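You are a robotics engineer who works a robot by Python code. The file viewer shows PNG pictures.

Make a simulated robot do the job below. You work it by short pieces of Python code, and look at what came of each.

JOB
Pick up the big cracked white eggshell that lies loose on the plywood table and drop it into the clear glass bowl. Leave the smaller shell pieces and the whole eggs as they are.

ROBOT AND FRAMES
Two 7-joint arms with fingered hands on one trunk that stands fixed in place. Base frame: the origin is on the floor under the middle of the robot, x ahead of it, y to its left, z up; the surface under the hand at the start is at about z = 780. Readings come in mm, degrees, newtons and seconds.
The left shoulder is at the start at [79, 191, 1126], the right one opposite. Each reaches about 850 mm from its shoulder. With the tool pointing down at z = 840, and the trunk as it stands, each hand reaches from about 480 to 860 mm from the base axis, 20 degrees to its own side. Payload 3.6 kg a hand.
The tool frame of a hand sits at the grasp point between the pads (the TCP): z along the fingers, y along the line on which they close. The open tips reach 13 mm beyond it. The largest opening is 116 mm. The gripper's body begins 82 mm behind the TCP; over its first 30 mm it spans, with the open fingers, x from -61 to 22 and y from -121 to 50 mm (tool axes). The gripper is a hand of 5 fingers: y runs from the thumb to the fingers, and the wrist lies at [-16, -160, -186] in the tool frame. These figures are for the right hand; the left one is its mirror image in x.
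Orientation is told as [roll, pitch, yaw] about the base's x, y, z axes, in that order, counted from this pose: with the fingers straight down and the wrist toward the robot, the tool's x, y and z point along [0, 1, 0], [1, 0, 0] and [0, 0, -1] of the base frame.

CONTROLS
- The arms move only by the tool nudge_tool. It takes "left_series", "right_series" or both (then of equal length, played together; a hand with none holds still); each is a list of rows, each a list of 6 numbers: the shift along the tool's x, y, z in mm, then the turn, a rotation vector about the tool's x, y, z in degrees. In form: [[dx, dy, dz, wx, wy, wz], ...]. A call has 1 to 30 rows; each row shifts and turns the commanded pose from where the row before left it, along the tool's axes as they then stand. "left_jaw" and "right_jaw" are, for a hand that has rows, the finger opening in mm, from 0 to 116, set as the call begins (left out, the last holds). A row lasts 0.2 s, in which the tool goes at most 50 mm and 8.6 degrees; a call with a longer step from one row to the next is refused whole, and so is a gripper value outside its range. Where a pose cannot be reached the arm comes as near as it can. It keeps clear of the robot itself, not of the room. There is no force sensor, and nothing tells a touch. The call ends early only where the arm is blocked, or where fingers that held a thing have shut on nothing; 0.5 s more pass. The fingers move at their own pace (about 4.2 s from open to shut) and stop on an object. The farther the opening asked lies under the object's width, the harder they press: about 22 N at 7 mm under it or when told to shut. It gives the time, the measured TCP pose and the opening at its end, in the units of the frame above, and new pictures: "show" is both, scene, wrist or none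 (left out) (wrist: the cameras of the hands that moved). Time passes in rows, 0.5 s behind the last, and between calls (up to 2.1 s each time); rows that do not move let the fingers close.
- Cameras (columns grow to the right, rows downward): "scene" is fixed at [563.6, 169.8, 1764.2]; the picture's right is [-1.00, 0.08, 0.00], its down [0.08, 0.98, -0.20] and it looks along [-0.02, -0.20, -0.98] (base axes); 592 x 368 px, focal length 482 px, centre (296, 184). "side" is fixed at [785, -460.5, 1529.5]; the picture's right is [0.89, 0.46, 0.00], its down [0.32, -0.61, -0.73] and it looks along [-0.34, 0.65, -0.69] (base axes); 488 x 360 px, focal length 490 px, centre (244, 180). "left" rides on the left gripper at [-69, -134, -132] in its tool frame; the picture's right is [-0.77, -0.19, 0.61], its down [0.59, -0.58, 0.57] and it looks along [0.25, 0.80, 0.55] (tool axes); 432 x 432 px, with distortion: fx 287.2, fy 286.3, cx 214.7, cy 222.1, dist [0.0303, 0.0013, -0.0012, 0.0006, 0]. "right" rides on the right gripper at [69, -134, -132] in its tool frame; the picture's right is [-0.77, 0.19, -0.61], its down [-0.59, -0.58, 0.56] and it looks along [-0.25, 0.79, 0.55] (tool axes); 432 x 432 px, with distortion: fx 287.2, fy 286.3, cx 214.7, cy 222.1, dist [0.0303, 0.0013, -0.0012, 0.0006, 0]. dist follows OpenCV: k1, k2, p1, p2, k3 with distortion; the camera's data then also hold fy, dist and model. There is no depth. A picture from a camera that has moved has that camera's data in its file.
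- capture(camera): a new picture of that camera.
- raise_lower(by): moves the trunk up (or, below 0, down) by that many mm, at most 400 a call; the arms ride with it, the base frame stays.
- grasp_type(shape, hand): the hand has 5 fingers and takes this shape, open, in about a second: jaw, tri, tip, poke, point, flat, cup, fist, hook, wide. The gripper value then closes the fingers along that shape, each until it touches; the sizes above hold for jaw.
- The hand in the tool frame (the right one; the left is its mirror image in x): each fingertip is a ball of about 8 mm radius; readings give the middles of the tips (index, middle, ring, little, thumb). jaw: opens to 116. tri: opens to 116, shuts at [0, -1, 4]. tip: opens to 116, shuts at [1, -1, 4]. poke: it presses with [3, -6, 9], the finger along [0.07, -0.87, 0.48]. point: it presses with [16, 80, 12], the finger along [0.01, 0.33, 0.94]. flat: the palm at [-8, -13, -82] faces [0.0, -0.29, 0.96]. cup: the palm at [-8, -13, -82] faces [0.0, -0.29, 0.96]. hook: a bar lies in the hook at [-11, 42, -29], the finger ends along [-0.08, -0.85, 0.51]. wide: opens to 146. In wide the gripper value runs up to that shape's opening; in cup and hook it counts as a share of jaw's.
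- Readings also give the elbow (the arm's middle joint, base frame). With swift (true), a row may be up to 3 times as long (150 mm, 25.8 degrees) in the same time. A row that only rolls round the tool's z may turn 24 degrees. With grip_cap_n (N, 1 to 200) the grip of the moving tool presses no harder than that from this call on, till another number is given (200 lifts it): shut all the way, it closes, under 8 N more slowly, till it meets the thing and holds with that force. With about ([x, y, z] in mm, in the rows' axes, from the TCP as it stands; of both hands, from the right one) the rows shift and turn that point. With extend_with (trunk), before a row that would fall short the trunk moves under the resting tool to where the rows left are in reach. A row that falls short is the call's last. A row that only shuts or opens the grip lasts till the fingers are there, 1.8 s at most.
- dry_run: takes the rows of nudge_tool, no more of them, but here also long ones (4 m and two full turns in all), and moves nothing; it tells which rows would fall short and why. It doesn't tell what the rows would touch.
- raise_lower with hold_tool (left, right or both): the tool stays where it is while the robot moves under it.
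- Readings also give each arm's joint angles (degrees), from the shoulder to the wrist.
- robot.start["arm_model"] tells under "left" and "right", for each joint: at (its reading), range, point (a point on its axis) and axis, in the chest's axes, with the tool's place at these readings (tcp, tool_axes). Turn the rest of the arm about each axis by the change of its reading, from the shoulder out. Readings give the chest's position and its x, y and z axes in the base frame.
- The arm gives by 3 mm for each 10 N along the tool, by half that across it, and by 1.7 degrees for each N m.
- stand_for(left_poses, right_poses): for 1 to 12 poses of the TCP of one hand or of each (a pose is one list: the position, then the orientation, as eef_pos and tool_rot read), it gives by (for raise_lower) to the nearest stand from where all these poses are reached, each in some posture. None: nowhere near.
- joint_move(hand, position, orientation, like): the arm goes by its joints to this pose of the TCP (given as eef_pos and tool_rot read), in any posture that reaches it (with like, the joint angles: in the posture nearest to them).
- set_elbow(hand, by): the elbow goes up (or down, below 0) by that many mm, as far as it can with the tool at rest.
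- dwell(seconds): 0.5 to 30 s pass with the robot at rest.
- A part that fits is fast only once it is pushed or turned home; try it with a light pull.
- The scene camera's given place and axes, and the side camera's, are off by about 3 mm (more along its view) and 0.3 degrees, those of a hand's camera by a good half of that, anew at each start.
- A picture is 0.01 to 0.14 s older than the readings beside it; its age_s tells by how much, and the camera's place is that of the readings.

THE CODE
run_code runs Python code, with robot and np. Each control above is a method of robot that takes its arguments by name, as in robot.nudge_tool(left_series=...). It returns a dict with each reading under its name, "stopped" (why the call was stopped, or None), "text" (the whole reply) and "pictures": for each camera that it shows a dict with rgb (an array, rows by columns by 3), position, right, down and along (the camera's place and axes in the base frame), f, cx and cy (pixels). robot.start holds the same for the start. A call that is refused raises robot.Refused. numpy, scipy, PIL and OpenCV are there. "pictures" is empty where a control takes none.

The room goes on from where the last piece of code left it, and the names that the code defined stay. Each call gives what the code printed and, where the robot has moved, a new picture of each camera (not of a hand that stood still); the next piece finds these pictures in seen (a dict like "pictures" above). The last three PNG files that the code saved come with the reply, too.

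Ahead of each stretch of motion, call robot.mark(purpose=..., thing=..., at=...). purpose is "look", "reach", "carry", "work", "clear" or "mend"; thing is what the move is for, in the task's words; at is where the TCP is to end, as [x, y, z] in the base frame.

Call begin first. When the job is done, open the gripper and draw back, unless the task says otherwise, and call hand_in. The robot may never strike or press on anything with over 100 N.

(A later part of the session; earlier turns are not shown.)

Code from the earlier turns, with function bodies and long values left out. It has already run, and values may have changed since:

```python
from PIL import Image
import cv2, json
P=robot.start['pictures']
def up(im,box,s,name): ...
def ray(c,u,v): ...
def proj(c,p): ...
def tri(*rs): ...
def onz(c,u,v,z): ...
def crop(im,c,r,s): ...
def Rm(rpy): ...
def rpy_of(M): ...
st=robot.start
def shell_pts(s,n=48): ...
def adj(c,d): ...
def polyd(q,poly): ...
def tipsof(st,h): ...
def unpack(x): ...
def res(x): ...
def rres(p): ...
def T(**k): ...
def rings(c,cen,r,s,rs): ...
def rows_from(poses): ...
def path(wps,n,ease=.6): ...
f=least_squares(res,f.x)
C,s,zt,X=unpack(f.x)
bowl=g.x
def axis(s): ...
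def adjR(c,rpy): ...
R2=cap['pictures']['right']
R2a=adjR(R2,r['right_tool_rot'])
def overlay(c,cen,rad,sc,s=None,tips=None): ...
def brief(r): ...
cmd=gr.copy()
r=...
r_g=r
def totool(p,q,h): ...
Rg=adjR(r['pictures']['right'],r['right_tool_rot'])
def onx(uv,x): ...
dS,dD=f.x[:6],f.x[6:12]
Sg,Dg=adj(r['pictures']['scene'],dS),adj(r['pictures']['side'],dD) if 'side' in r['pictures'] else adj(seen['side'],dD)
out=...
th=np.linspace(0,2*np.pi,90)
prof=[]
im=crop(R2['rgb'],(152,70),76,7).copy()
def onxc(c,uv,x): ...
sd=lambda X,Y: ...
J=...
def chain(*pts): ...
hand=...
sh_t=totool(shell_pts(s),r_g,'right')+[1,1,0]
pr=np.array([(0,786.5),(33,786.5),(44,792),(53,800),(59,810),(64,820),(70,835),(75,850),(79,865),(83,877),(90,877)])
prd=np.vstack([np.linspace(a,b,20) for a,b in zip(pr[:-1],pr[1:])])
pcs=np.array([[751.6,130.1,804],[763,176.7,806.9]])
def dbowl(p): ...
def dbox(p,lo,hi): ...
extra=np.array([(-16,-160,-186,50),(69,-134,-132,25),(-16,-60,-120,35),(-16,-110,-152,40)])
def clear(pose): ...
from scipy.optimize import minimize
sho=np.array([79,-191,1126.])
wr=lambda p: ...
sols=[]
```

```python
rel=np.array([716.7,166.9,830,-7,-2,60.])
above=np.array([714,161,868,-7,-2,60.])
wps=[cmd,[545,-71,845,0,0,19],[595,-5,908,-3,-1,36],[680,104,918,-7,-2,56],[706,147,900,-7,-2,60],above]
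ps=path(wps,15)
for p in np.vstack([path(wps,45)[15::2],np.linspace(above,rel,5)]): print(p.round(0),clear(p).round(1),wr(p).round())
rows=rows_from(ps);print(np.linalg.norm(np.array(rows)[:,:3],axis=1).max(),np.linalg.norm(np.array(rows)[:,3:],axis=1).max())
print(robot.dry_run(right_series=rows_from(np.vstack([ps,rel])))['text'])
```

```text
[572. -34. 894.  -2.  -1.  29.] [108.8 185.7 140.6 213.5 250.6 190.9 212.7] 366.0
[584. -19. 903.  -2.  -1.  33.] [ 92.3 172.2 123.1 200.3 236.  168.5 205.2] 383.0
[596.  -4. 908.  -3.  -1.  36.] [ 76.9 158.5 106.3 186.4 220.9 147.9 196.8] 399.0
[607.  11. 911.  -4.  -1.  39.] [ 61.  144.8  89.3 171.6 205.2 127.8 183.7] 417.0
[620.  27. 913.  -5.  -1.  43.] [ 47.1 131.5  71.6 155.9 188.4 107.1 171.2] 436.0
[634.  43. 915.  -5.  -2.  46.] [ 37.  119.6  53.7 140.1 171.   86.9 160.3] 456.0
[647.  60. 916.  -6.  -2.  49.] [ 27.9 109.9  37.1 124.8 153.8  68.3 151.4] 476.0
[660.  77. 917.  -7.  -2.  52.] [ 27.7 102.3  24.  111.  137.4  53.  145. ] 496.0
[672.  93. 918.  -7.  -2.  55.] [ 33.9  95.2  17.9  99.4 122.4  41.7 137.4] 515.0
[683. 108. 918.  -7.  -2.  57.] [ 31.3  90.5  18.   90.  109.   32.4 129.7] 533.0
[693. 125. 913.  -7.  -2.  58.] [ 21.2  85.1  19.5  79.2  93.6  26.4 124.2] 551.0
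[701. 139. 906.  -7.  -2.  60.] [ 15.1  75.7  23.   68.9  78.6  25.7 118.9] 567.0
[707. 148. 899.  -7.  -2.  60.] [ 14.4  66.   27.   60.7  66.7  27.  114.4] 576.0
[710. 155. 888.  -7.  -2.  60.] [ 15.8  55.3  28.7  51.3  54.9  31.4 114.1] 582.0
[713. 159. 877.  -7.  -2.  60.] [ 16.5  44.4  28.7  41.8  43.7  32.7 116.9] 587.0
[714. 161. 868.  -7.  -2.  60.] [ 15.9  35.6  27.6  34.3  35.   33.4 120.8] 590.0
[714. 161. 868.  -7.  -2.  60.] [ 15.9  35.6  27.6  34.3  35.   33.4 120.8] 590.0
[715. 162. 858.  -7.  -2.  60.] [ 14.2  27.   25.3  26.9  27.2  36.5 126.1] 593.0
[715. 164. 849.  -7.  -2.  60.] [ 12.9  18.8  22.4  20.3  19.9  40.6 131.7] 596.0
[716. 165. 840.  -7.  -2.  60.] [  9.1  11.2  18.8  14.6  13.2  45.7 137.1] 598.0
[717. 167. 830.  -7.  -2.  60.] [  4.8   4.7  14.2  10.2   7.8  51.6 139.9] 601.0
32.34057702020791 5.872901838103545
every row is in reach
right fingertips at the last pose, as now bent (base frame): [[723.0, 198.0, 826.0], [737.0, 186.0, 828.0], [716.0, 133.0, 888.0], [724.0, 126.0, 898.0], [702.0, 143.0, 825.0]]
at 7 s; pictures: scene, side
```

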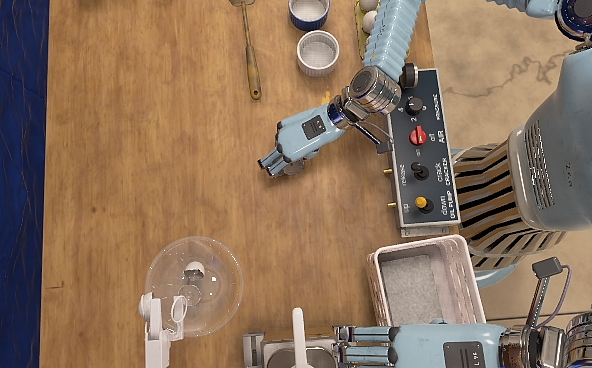

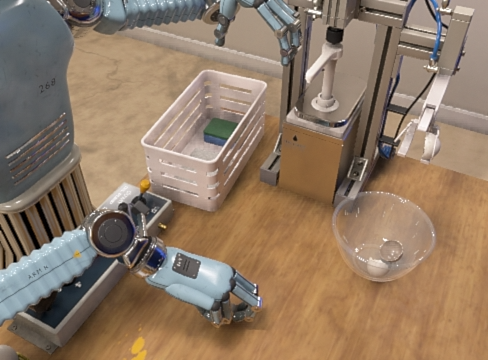

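```python
robot.mark(purpose="carry",thing="the big cracked white eggshell, into the clear glass bowl",at=rel[:3].tolist())
r=robot.nudge_tool(right_series=rows,show='both');cmd=above.copy();brief(r);print(r['chest position'],r['chest axes'])
Dn=adj(robot.capture(camera='side')['pictures']['side'],dD);Sn=adj(r['pictures']['scene'],dS);Rn=adjR(r['pictures']['right'],r['right_tool_rot'])
held=sh_t@Rm(r['right_tool_rot']).T+r['right_eef_pos']
Image.fromarray(np.hstack([overlay(Sn,(200,275),60,6),overlay(Dn,(370,220),60,6)])).save('ov.png')
Image.fromarray(overlay(Rn,(205,280),120,4,held,tipsof(r,'right'))).save('ov2.png')
```

```text
{'stopped': None, 'time_s': 10.1, 'right_eef_pos': [711.6, 162.2, 868.5], 'right_tool_rot': [-6.9, -1.9, 60.1], 'right_gripper_width': 41.5, 'right_fingertips': [[8.7, 30.2, 4.7], [-8.5, 26.2, 4.7], [-25.7, -27.0, -56.8], [-36.5, -29.4, -65.2], [0.0, -27.8, 5.3]], 'right_joint angles': [83.6, 12.6, -53.6, 40.6, 80.6, -42.1, -29.9], 'right_elbow': [385.1, -145.4, 1060.3], 'left_eef_pos': [433.2, 248.6, 1103.8]}
[43.3, 0.0, 1124.1] [[0.9895, 0.0, -0.1444], [0.0, 1.0, -0.0003], [0.1444, 0.0003, 0.9895]]
at 10 s; pictures: scene, right, side, ov.png, ov2.png
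```

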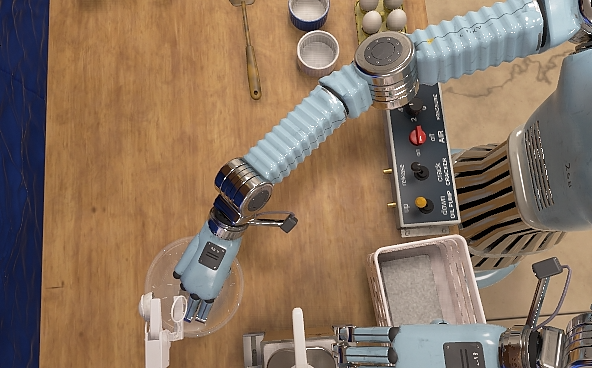

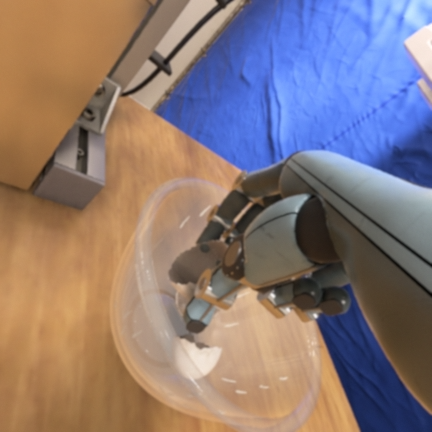

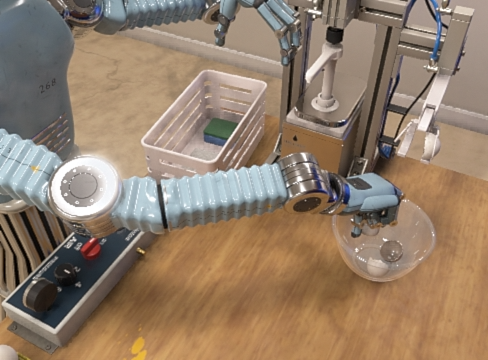

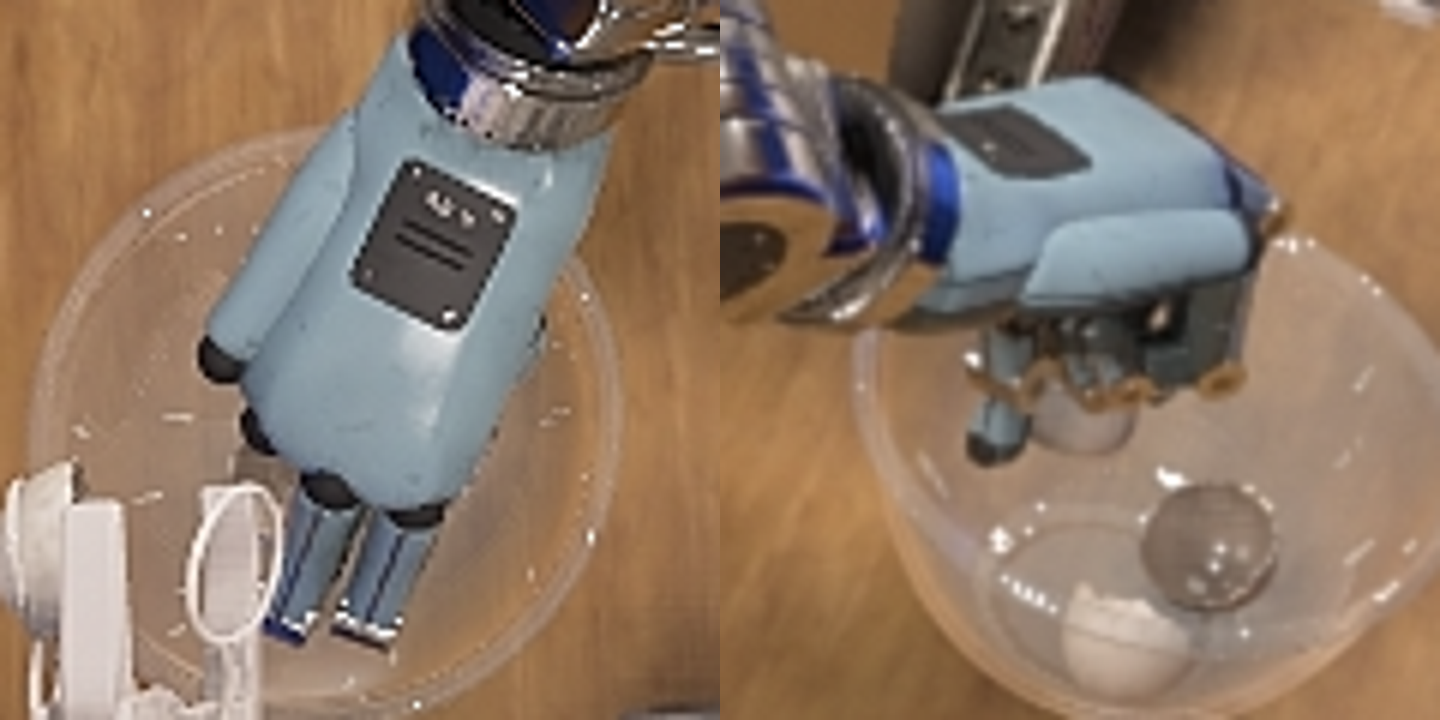

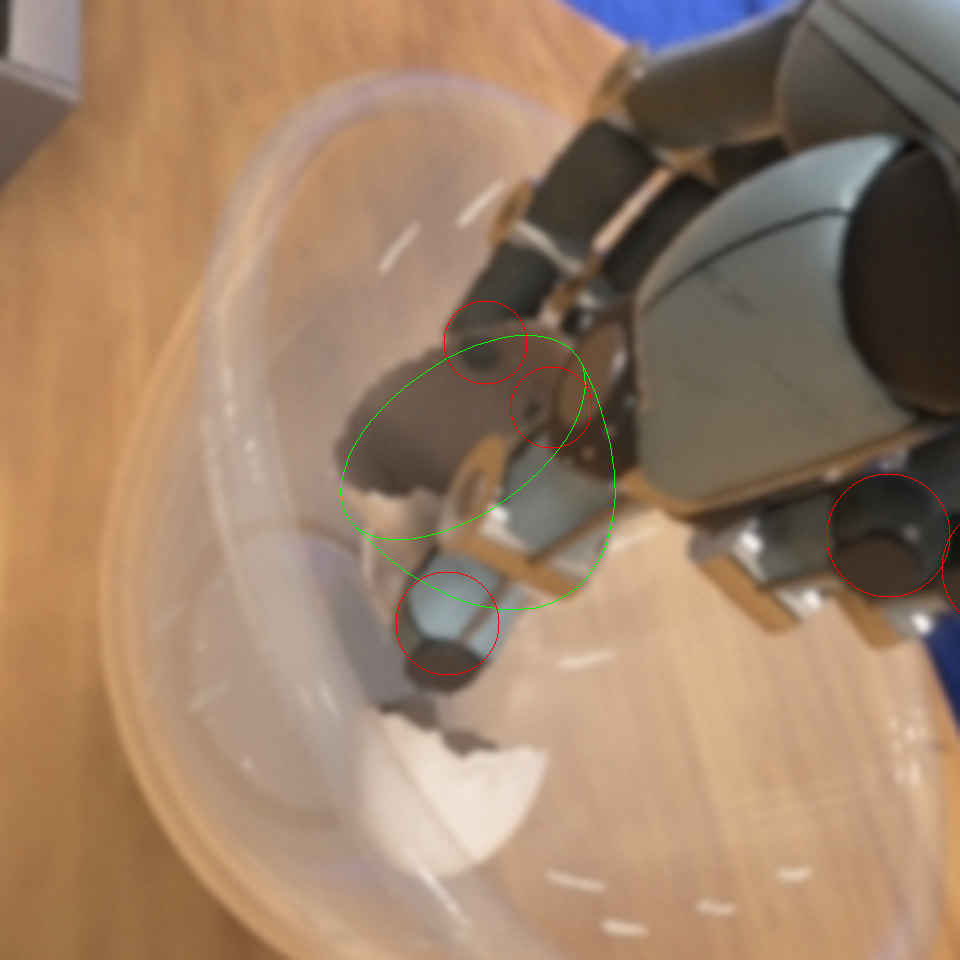

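```python
cap=robot.capture(camera='right')['pictures']['right'];print(cap['position'],r['pictures']['right']['position'])
Rn=adjR(cap,r['right_tool_rot'])
im=crop(Rn['rgb'],(215,300),135,4).copy()
for z,rr in [(786.5,33),(bowl[2],bowl[3]),(bowl[2],83)]:
    for p in (proj(Rn,np.c_[bowl[0]+rr*np.cos(th),bowl[1]+rr*np.sin(th),z+0*th])-[80,165])*4: cv2.circle(im,(int(p[0]),int(p[1])),2,(0,160,0),-1)
hp=hand[:,:3]@Rm(r['right_tool_rot']).T+r['right_eef_pos']
Image.fromarray(im).save('ov2.png')
M=Rm(rel[3:]);h=hand[:,:3]@M.T+rel[:3];d=dbowl(h)-hand[:,3]
for i in np.argsort(d)[:10]:print(hand[i],d[i].round(1))
```

```text
[569.2  84.5 987.6] [569.2  84.5 987.6]
[ 9. 50. -9. 10.] 4.8
[ 9. 50. -9. 10.] 4.8
[  4.6 -45.4 -64.6  19.8] 5.0
[  4.4 -51.6 -72.4  21.2] 5.2
[  9.   51.2 -15.4  10.2] 5.5
[  9.   52.4 -21.8  10.4] 6.1
[ 9.  47.2 -6.2  9.6] 6.3
[  9.   53.6 -28.2  10.6] 6.5
[  9.   54.8 -34.6  10.8] 6.7
[  9.  56. -41.  11.] 7.1
at 10 s; pictures: ov2.png
```

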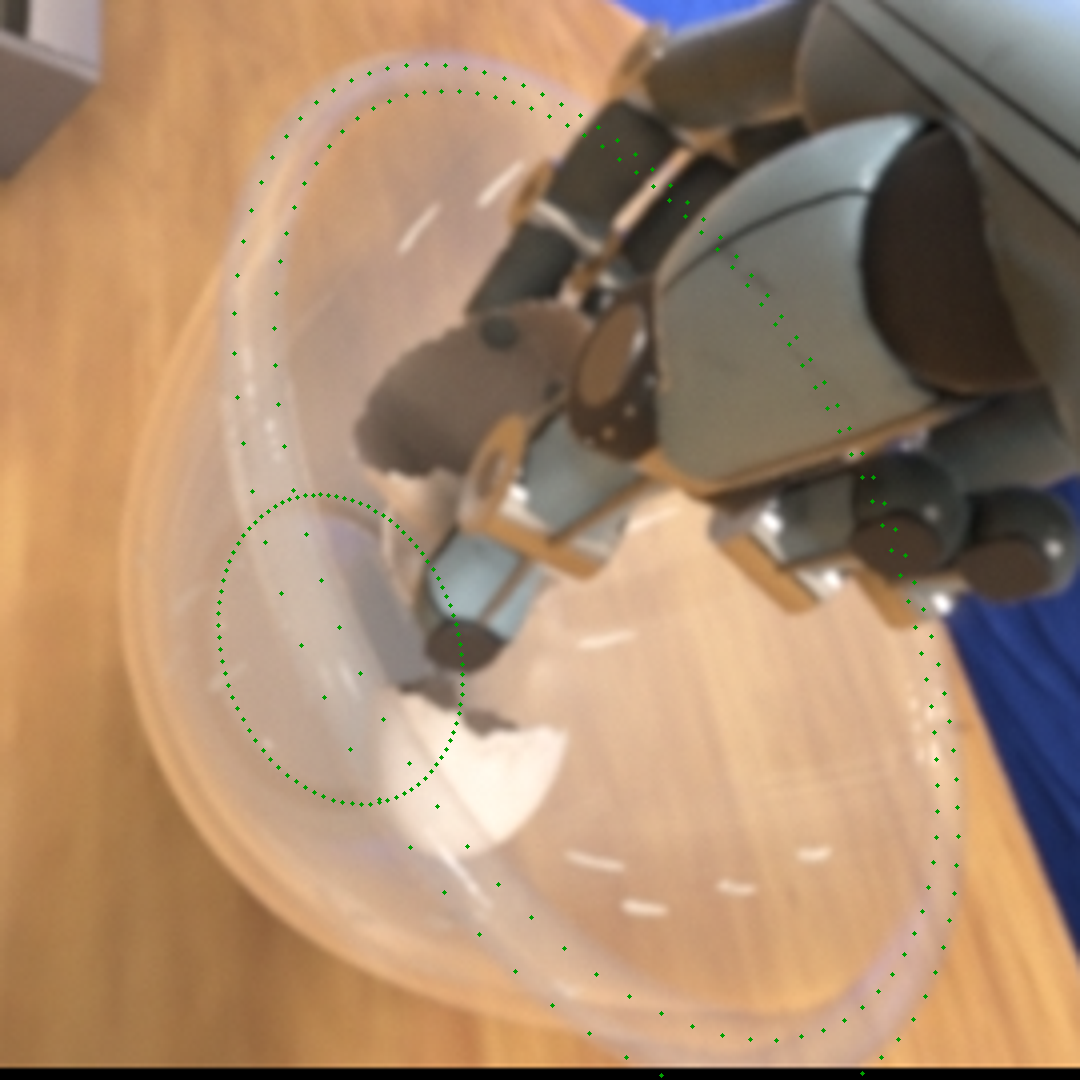

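```python
tgt=rel+[1.8,-1,0,0,0,0]
robot.mark(purpose="carry",thing="the big cracked white eggshell, into the clear glass bowl",at=rel[:3].tolist())
r=robot.nudge_tool(right_series=rows_from(path([cmd,tgt],4)),show='wrist');cmd=tgt.copy();brief(r);r_low=r
if r['stopped'] is None and np.linalg.norm(np.array(r['right_eef_pos'])-rel[:3])<4:
    robot.mark(purpose="clear",thing="the big cracked white eggshell",at=rel[:3].tolist())
    r=robot.nudge_tool(right_series=[[0]*6],right_jaw=55,show='both');brief(r)
Dn=adj(robot.capture(camera='side')['pictures']['side'],dD)
Image.fromarray(np.hstack([crop(r_low['pictures']['right']['rgb'],(200,270),120,3),crop(robot.capture(camera='right')['pictures']['right']['rgb'],(200,270),120,3)])).save('ov2.png')
Image.fromarray(np.hstack([crop(robot.capture(camera='left')['pictures']['left']['rgb'],(300,195),60,6),overlay(Dn,(375,230),60,6)])).save('ov.png')
```

```text
{'stopped': None, 'time_s': 11.3, 'right_eef_pos': [716.8, 168.7, 830.1], 'right_tool_rot': [-6.8, -2.0, 60.1], 'right_gripper_width': 41.5, 'right_fingertips': [[8.7, 30.2, 4.7], [-8.5, 26.2, 4.7], [-25.7, -27.0, -56.8], [-36.5, -29.4, -65.2], [0.0, -27.8, 5.3]], 'right_joint angles': [82.9, 6.2, -50.5, 28.4, 84.0, -39.1, -41.1], 'right_elbow': [379.7, -116.8, 1050.8], 'left_eef_pos': [432.6, 249.6, 1103.6]}
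{'stopped': None, 'time_s': 12.4, 'right_eef_pos': [717.8, 166.5, 829.9], 'right_tool_rot': [-7.0, -1.9, 60.1], 'right_gripper_width': 55.8, 'right_fingertips': [[8.9, 36.8, 4.3], [-9.1, 35.0, 5.0], [-25.2, -26.7, -51.8], [-37.2, -29.2, -60.9], [-0.2, -36.4, 5.8]], 'right_joint angles': [82.9, 6.3, -50.6, 28.6, 83.9, -39.2, -40.9], 'right_elbow': [379.9, -114.5, 1047.6], 'left_eef_pos': [432.6, 249.3, 1103.6]}
at 12 s; pictures: scene, right, side, ov2.png, ov.png
```

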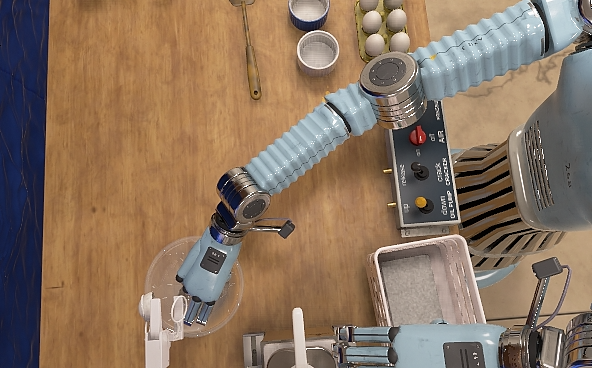

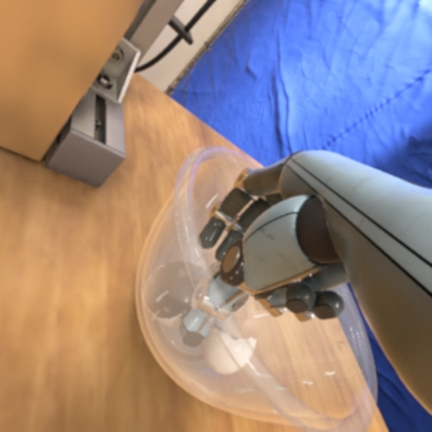

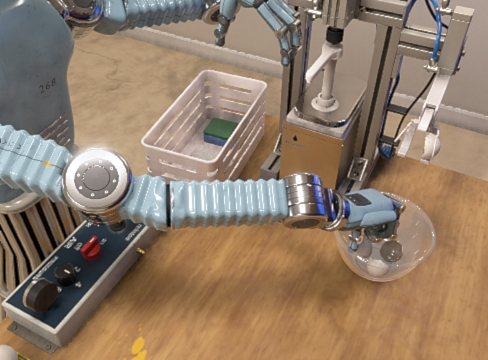

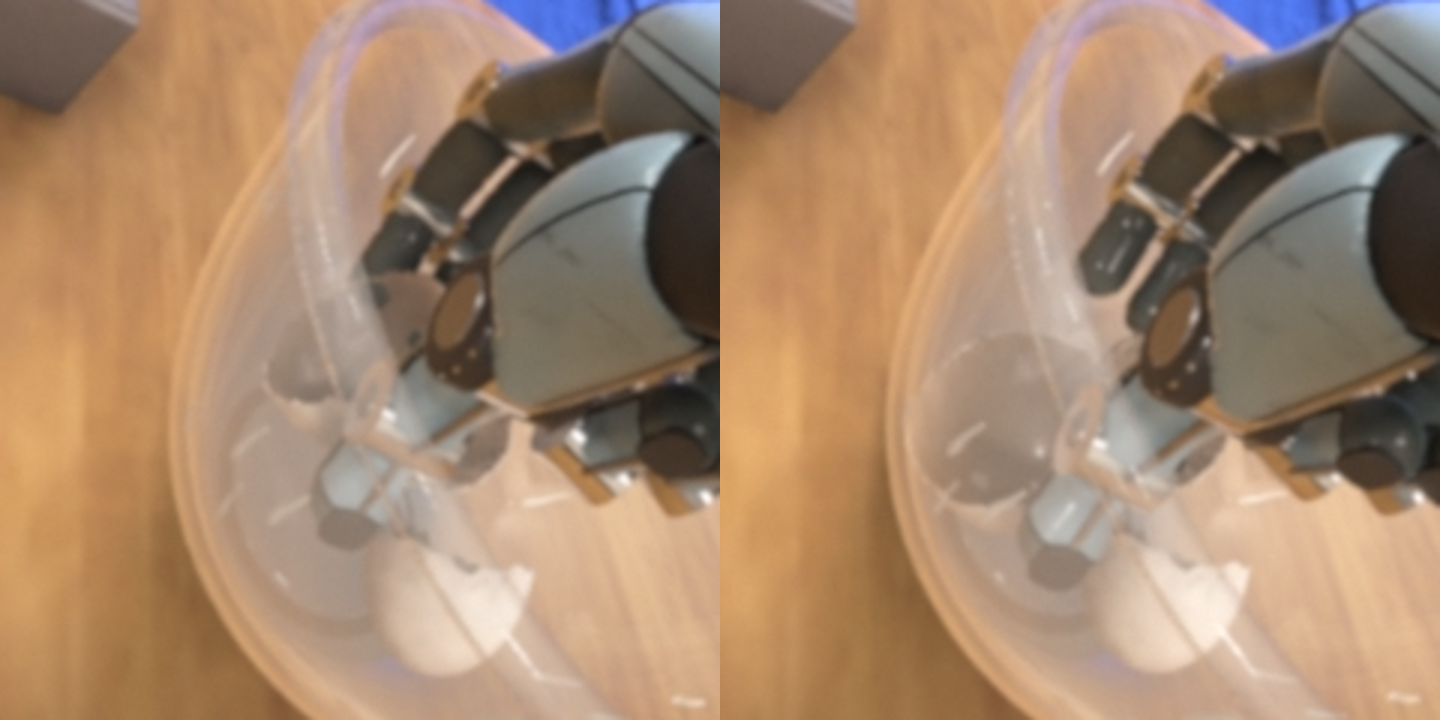

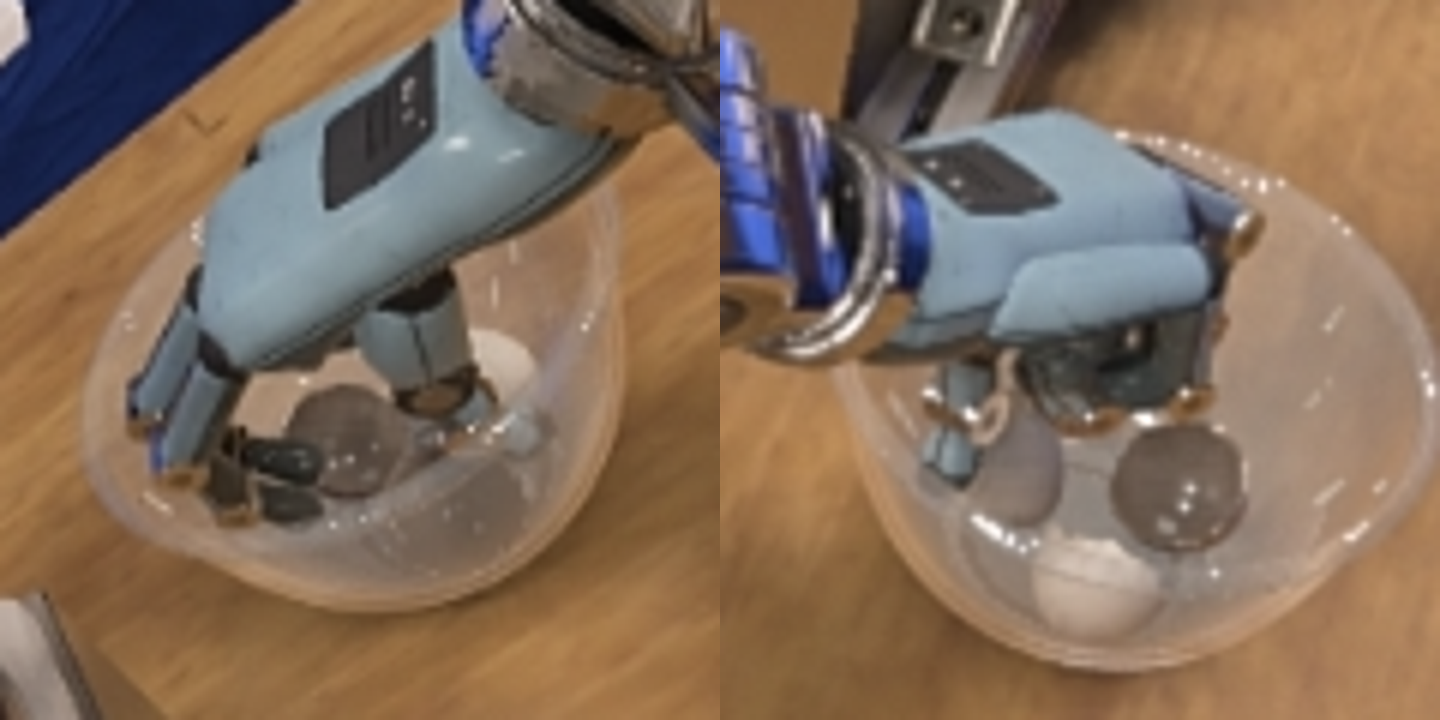

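```python
end=np.array([580,-30,945,-3,-1,35.])
wps=[cmd,[715.5,161,868,-7,-2,60],[707,147,900,-7,-2,60],[680,104,919,-7,-2,56],end]
cl=np.array([clear(p) for p in path(wps,40)[3:]]);print(cl.min(0))
robot.mark(purpose="clear",thing="the clear glass bowl",at=end[:3].tolist())
r=robot.nudge_tool(right_series=rows_from(path(wps,12)),show='both');cmd=end.copy();brief(r)
N={k:robot.capture(camera=k)['pictures'][k]['rgb'] for k in ('scene','side','left')}
Image.fromarray(np.vstack([np.hstack([crop(Q['scene'],(190,286),60,4),crop(Q['side'],(384,236),60,4),crop(Q['left'],(299,195),60,4)]) for Q in ({k:P[k]['rgb'] for k in N},N)])).save('ba.png')
up(N['scene'],(0,0,592,368),3,'scene.png')
```

```text
[ 10.53  12.6   17.88  15.36  13.49  25.24 114.04]
{'stopped': None, 'time_s': 15.4, 'right_eef_pos': [578.5, -29.6, 945.1], 'right_tool_rot': [-2.9, -0.8, 34.9], 'right_gripper_width': 55.6, 'right_fingertips': [[9.5, 35.3, 5.0], [-9.1, 35.0, 5.0], [-26.3, -26.8, -51.4], [-36.4, -28.8, -59.9], [-0.2, -36.4, 5.8]], 'right_joint angles': [69.8, 57.4, -51.8, 115.6, 52.6, -61.4, 39.2], 'right_elbow': [322.1, -384.4, 1083.5], 'left_eef_pos': [432.9, 247.5, 1104.3]}
at 15 s; pictures: scene, right, side, ba.png, scene.png
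```

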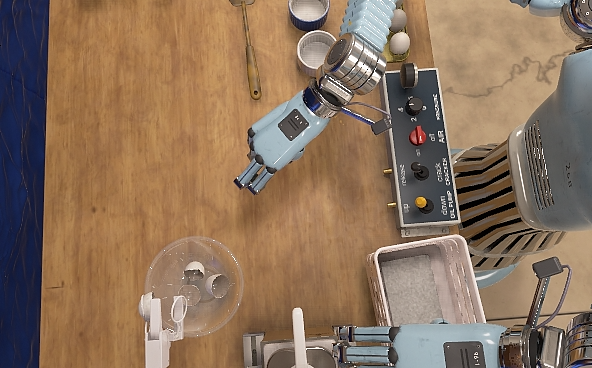

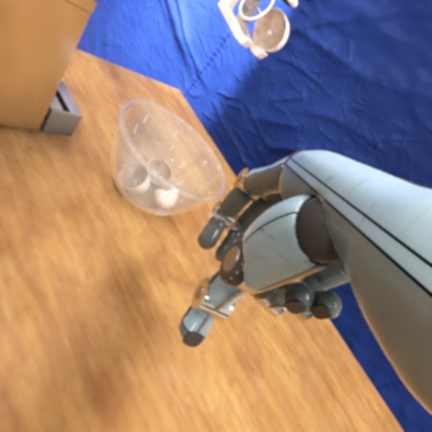

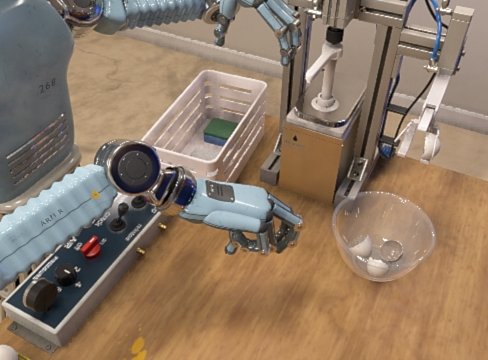

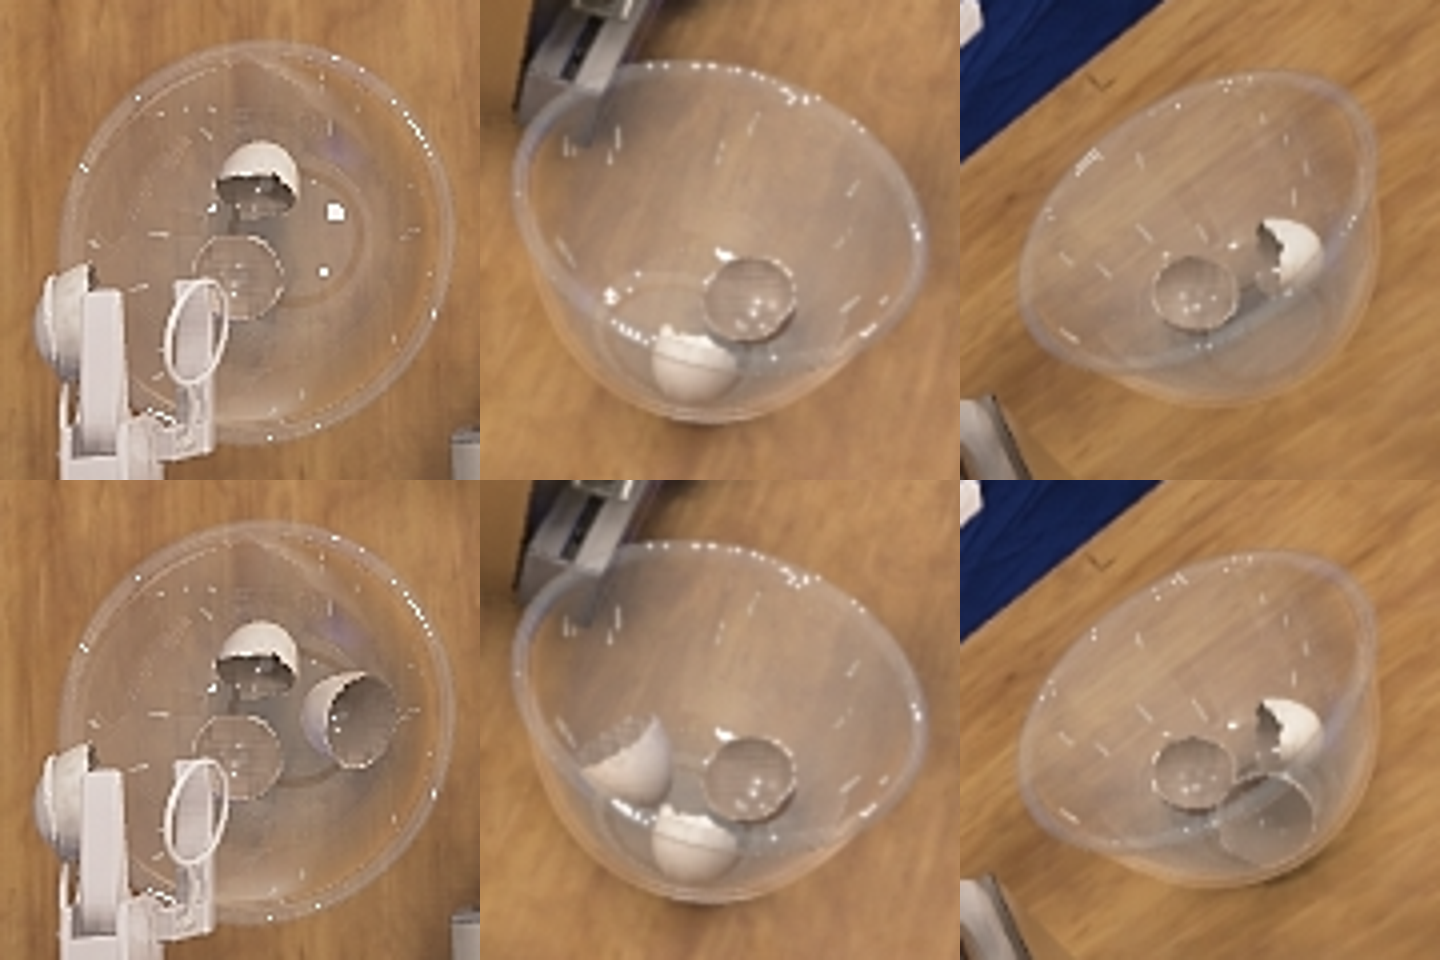

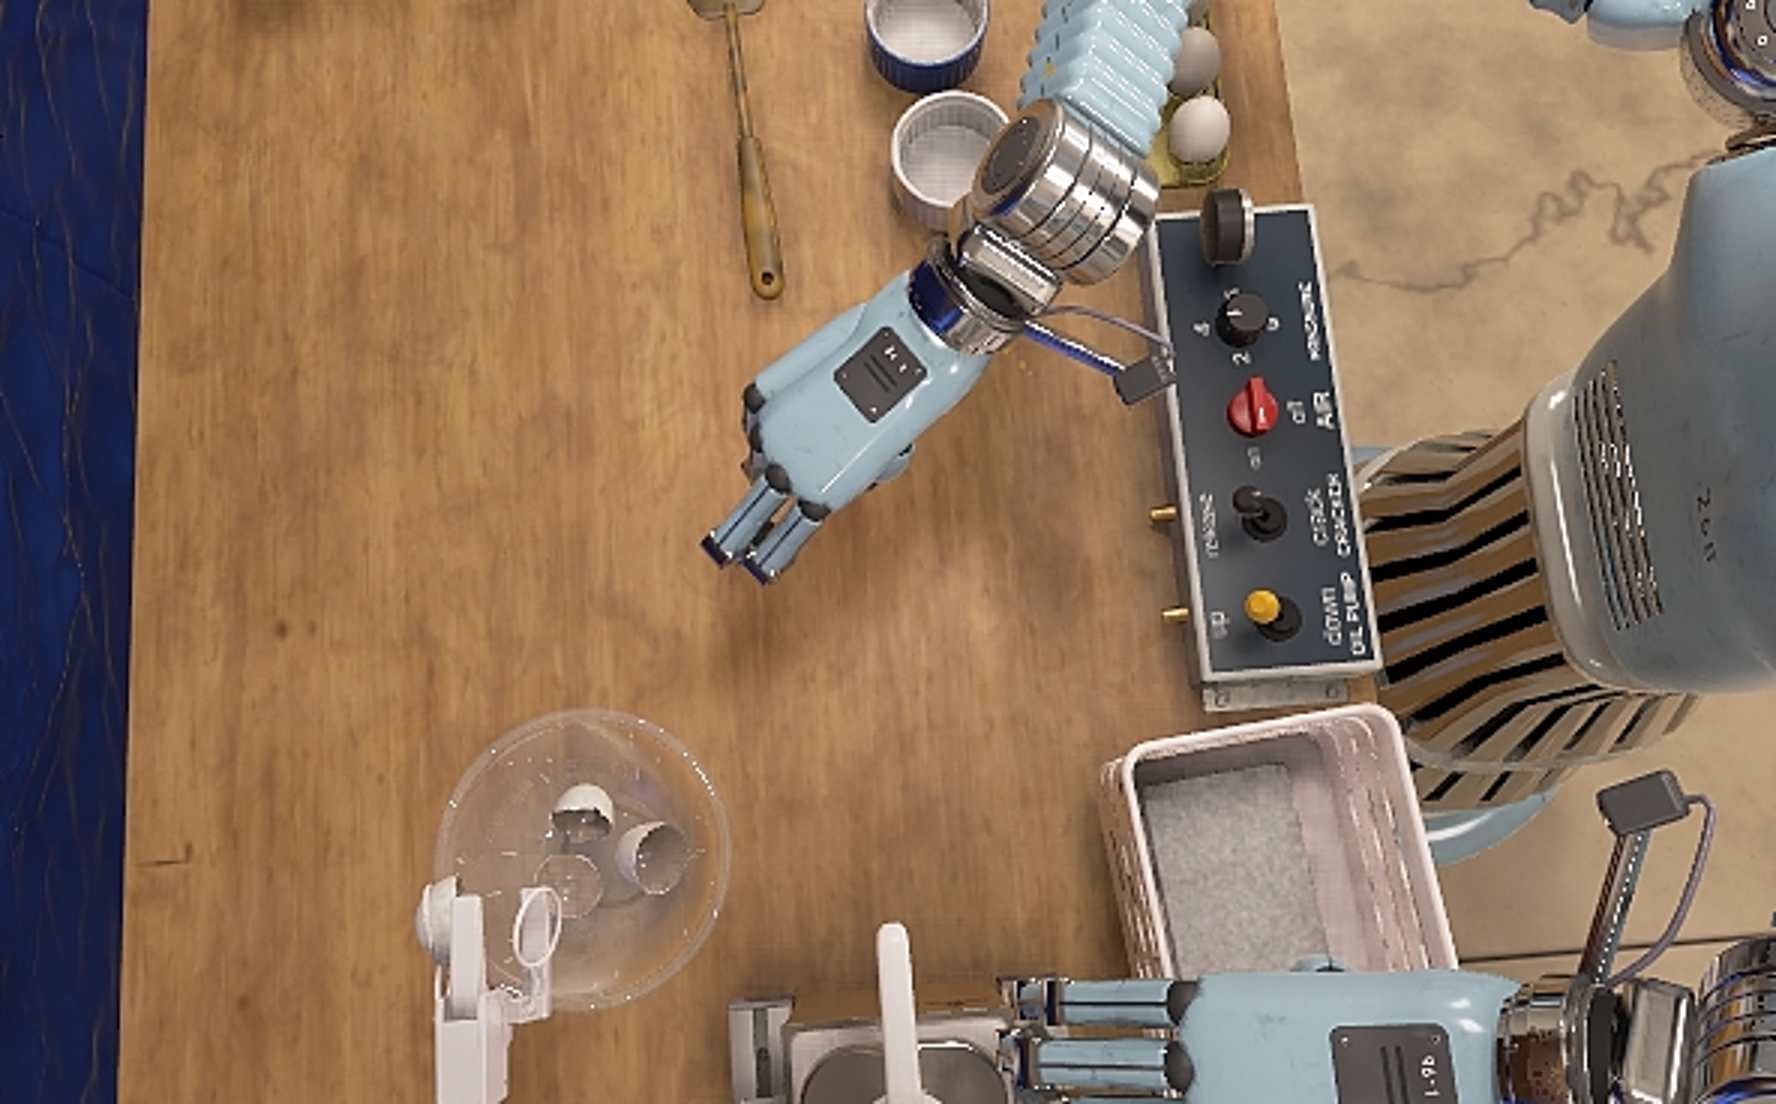

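Request:
hand_in()

```text
Handed in.
```

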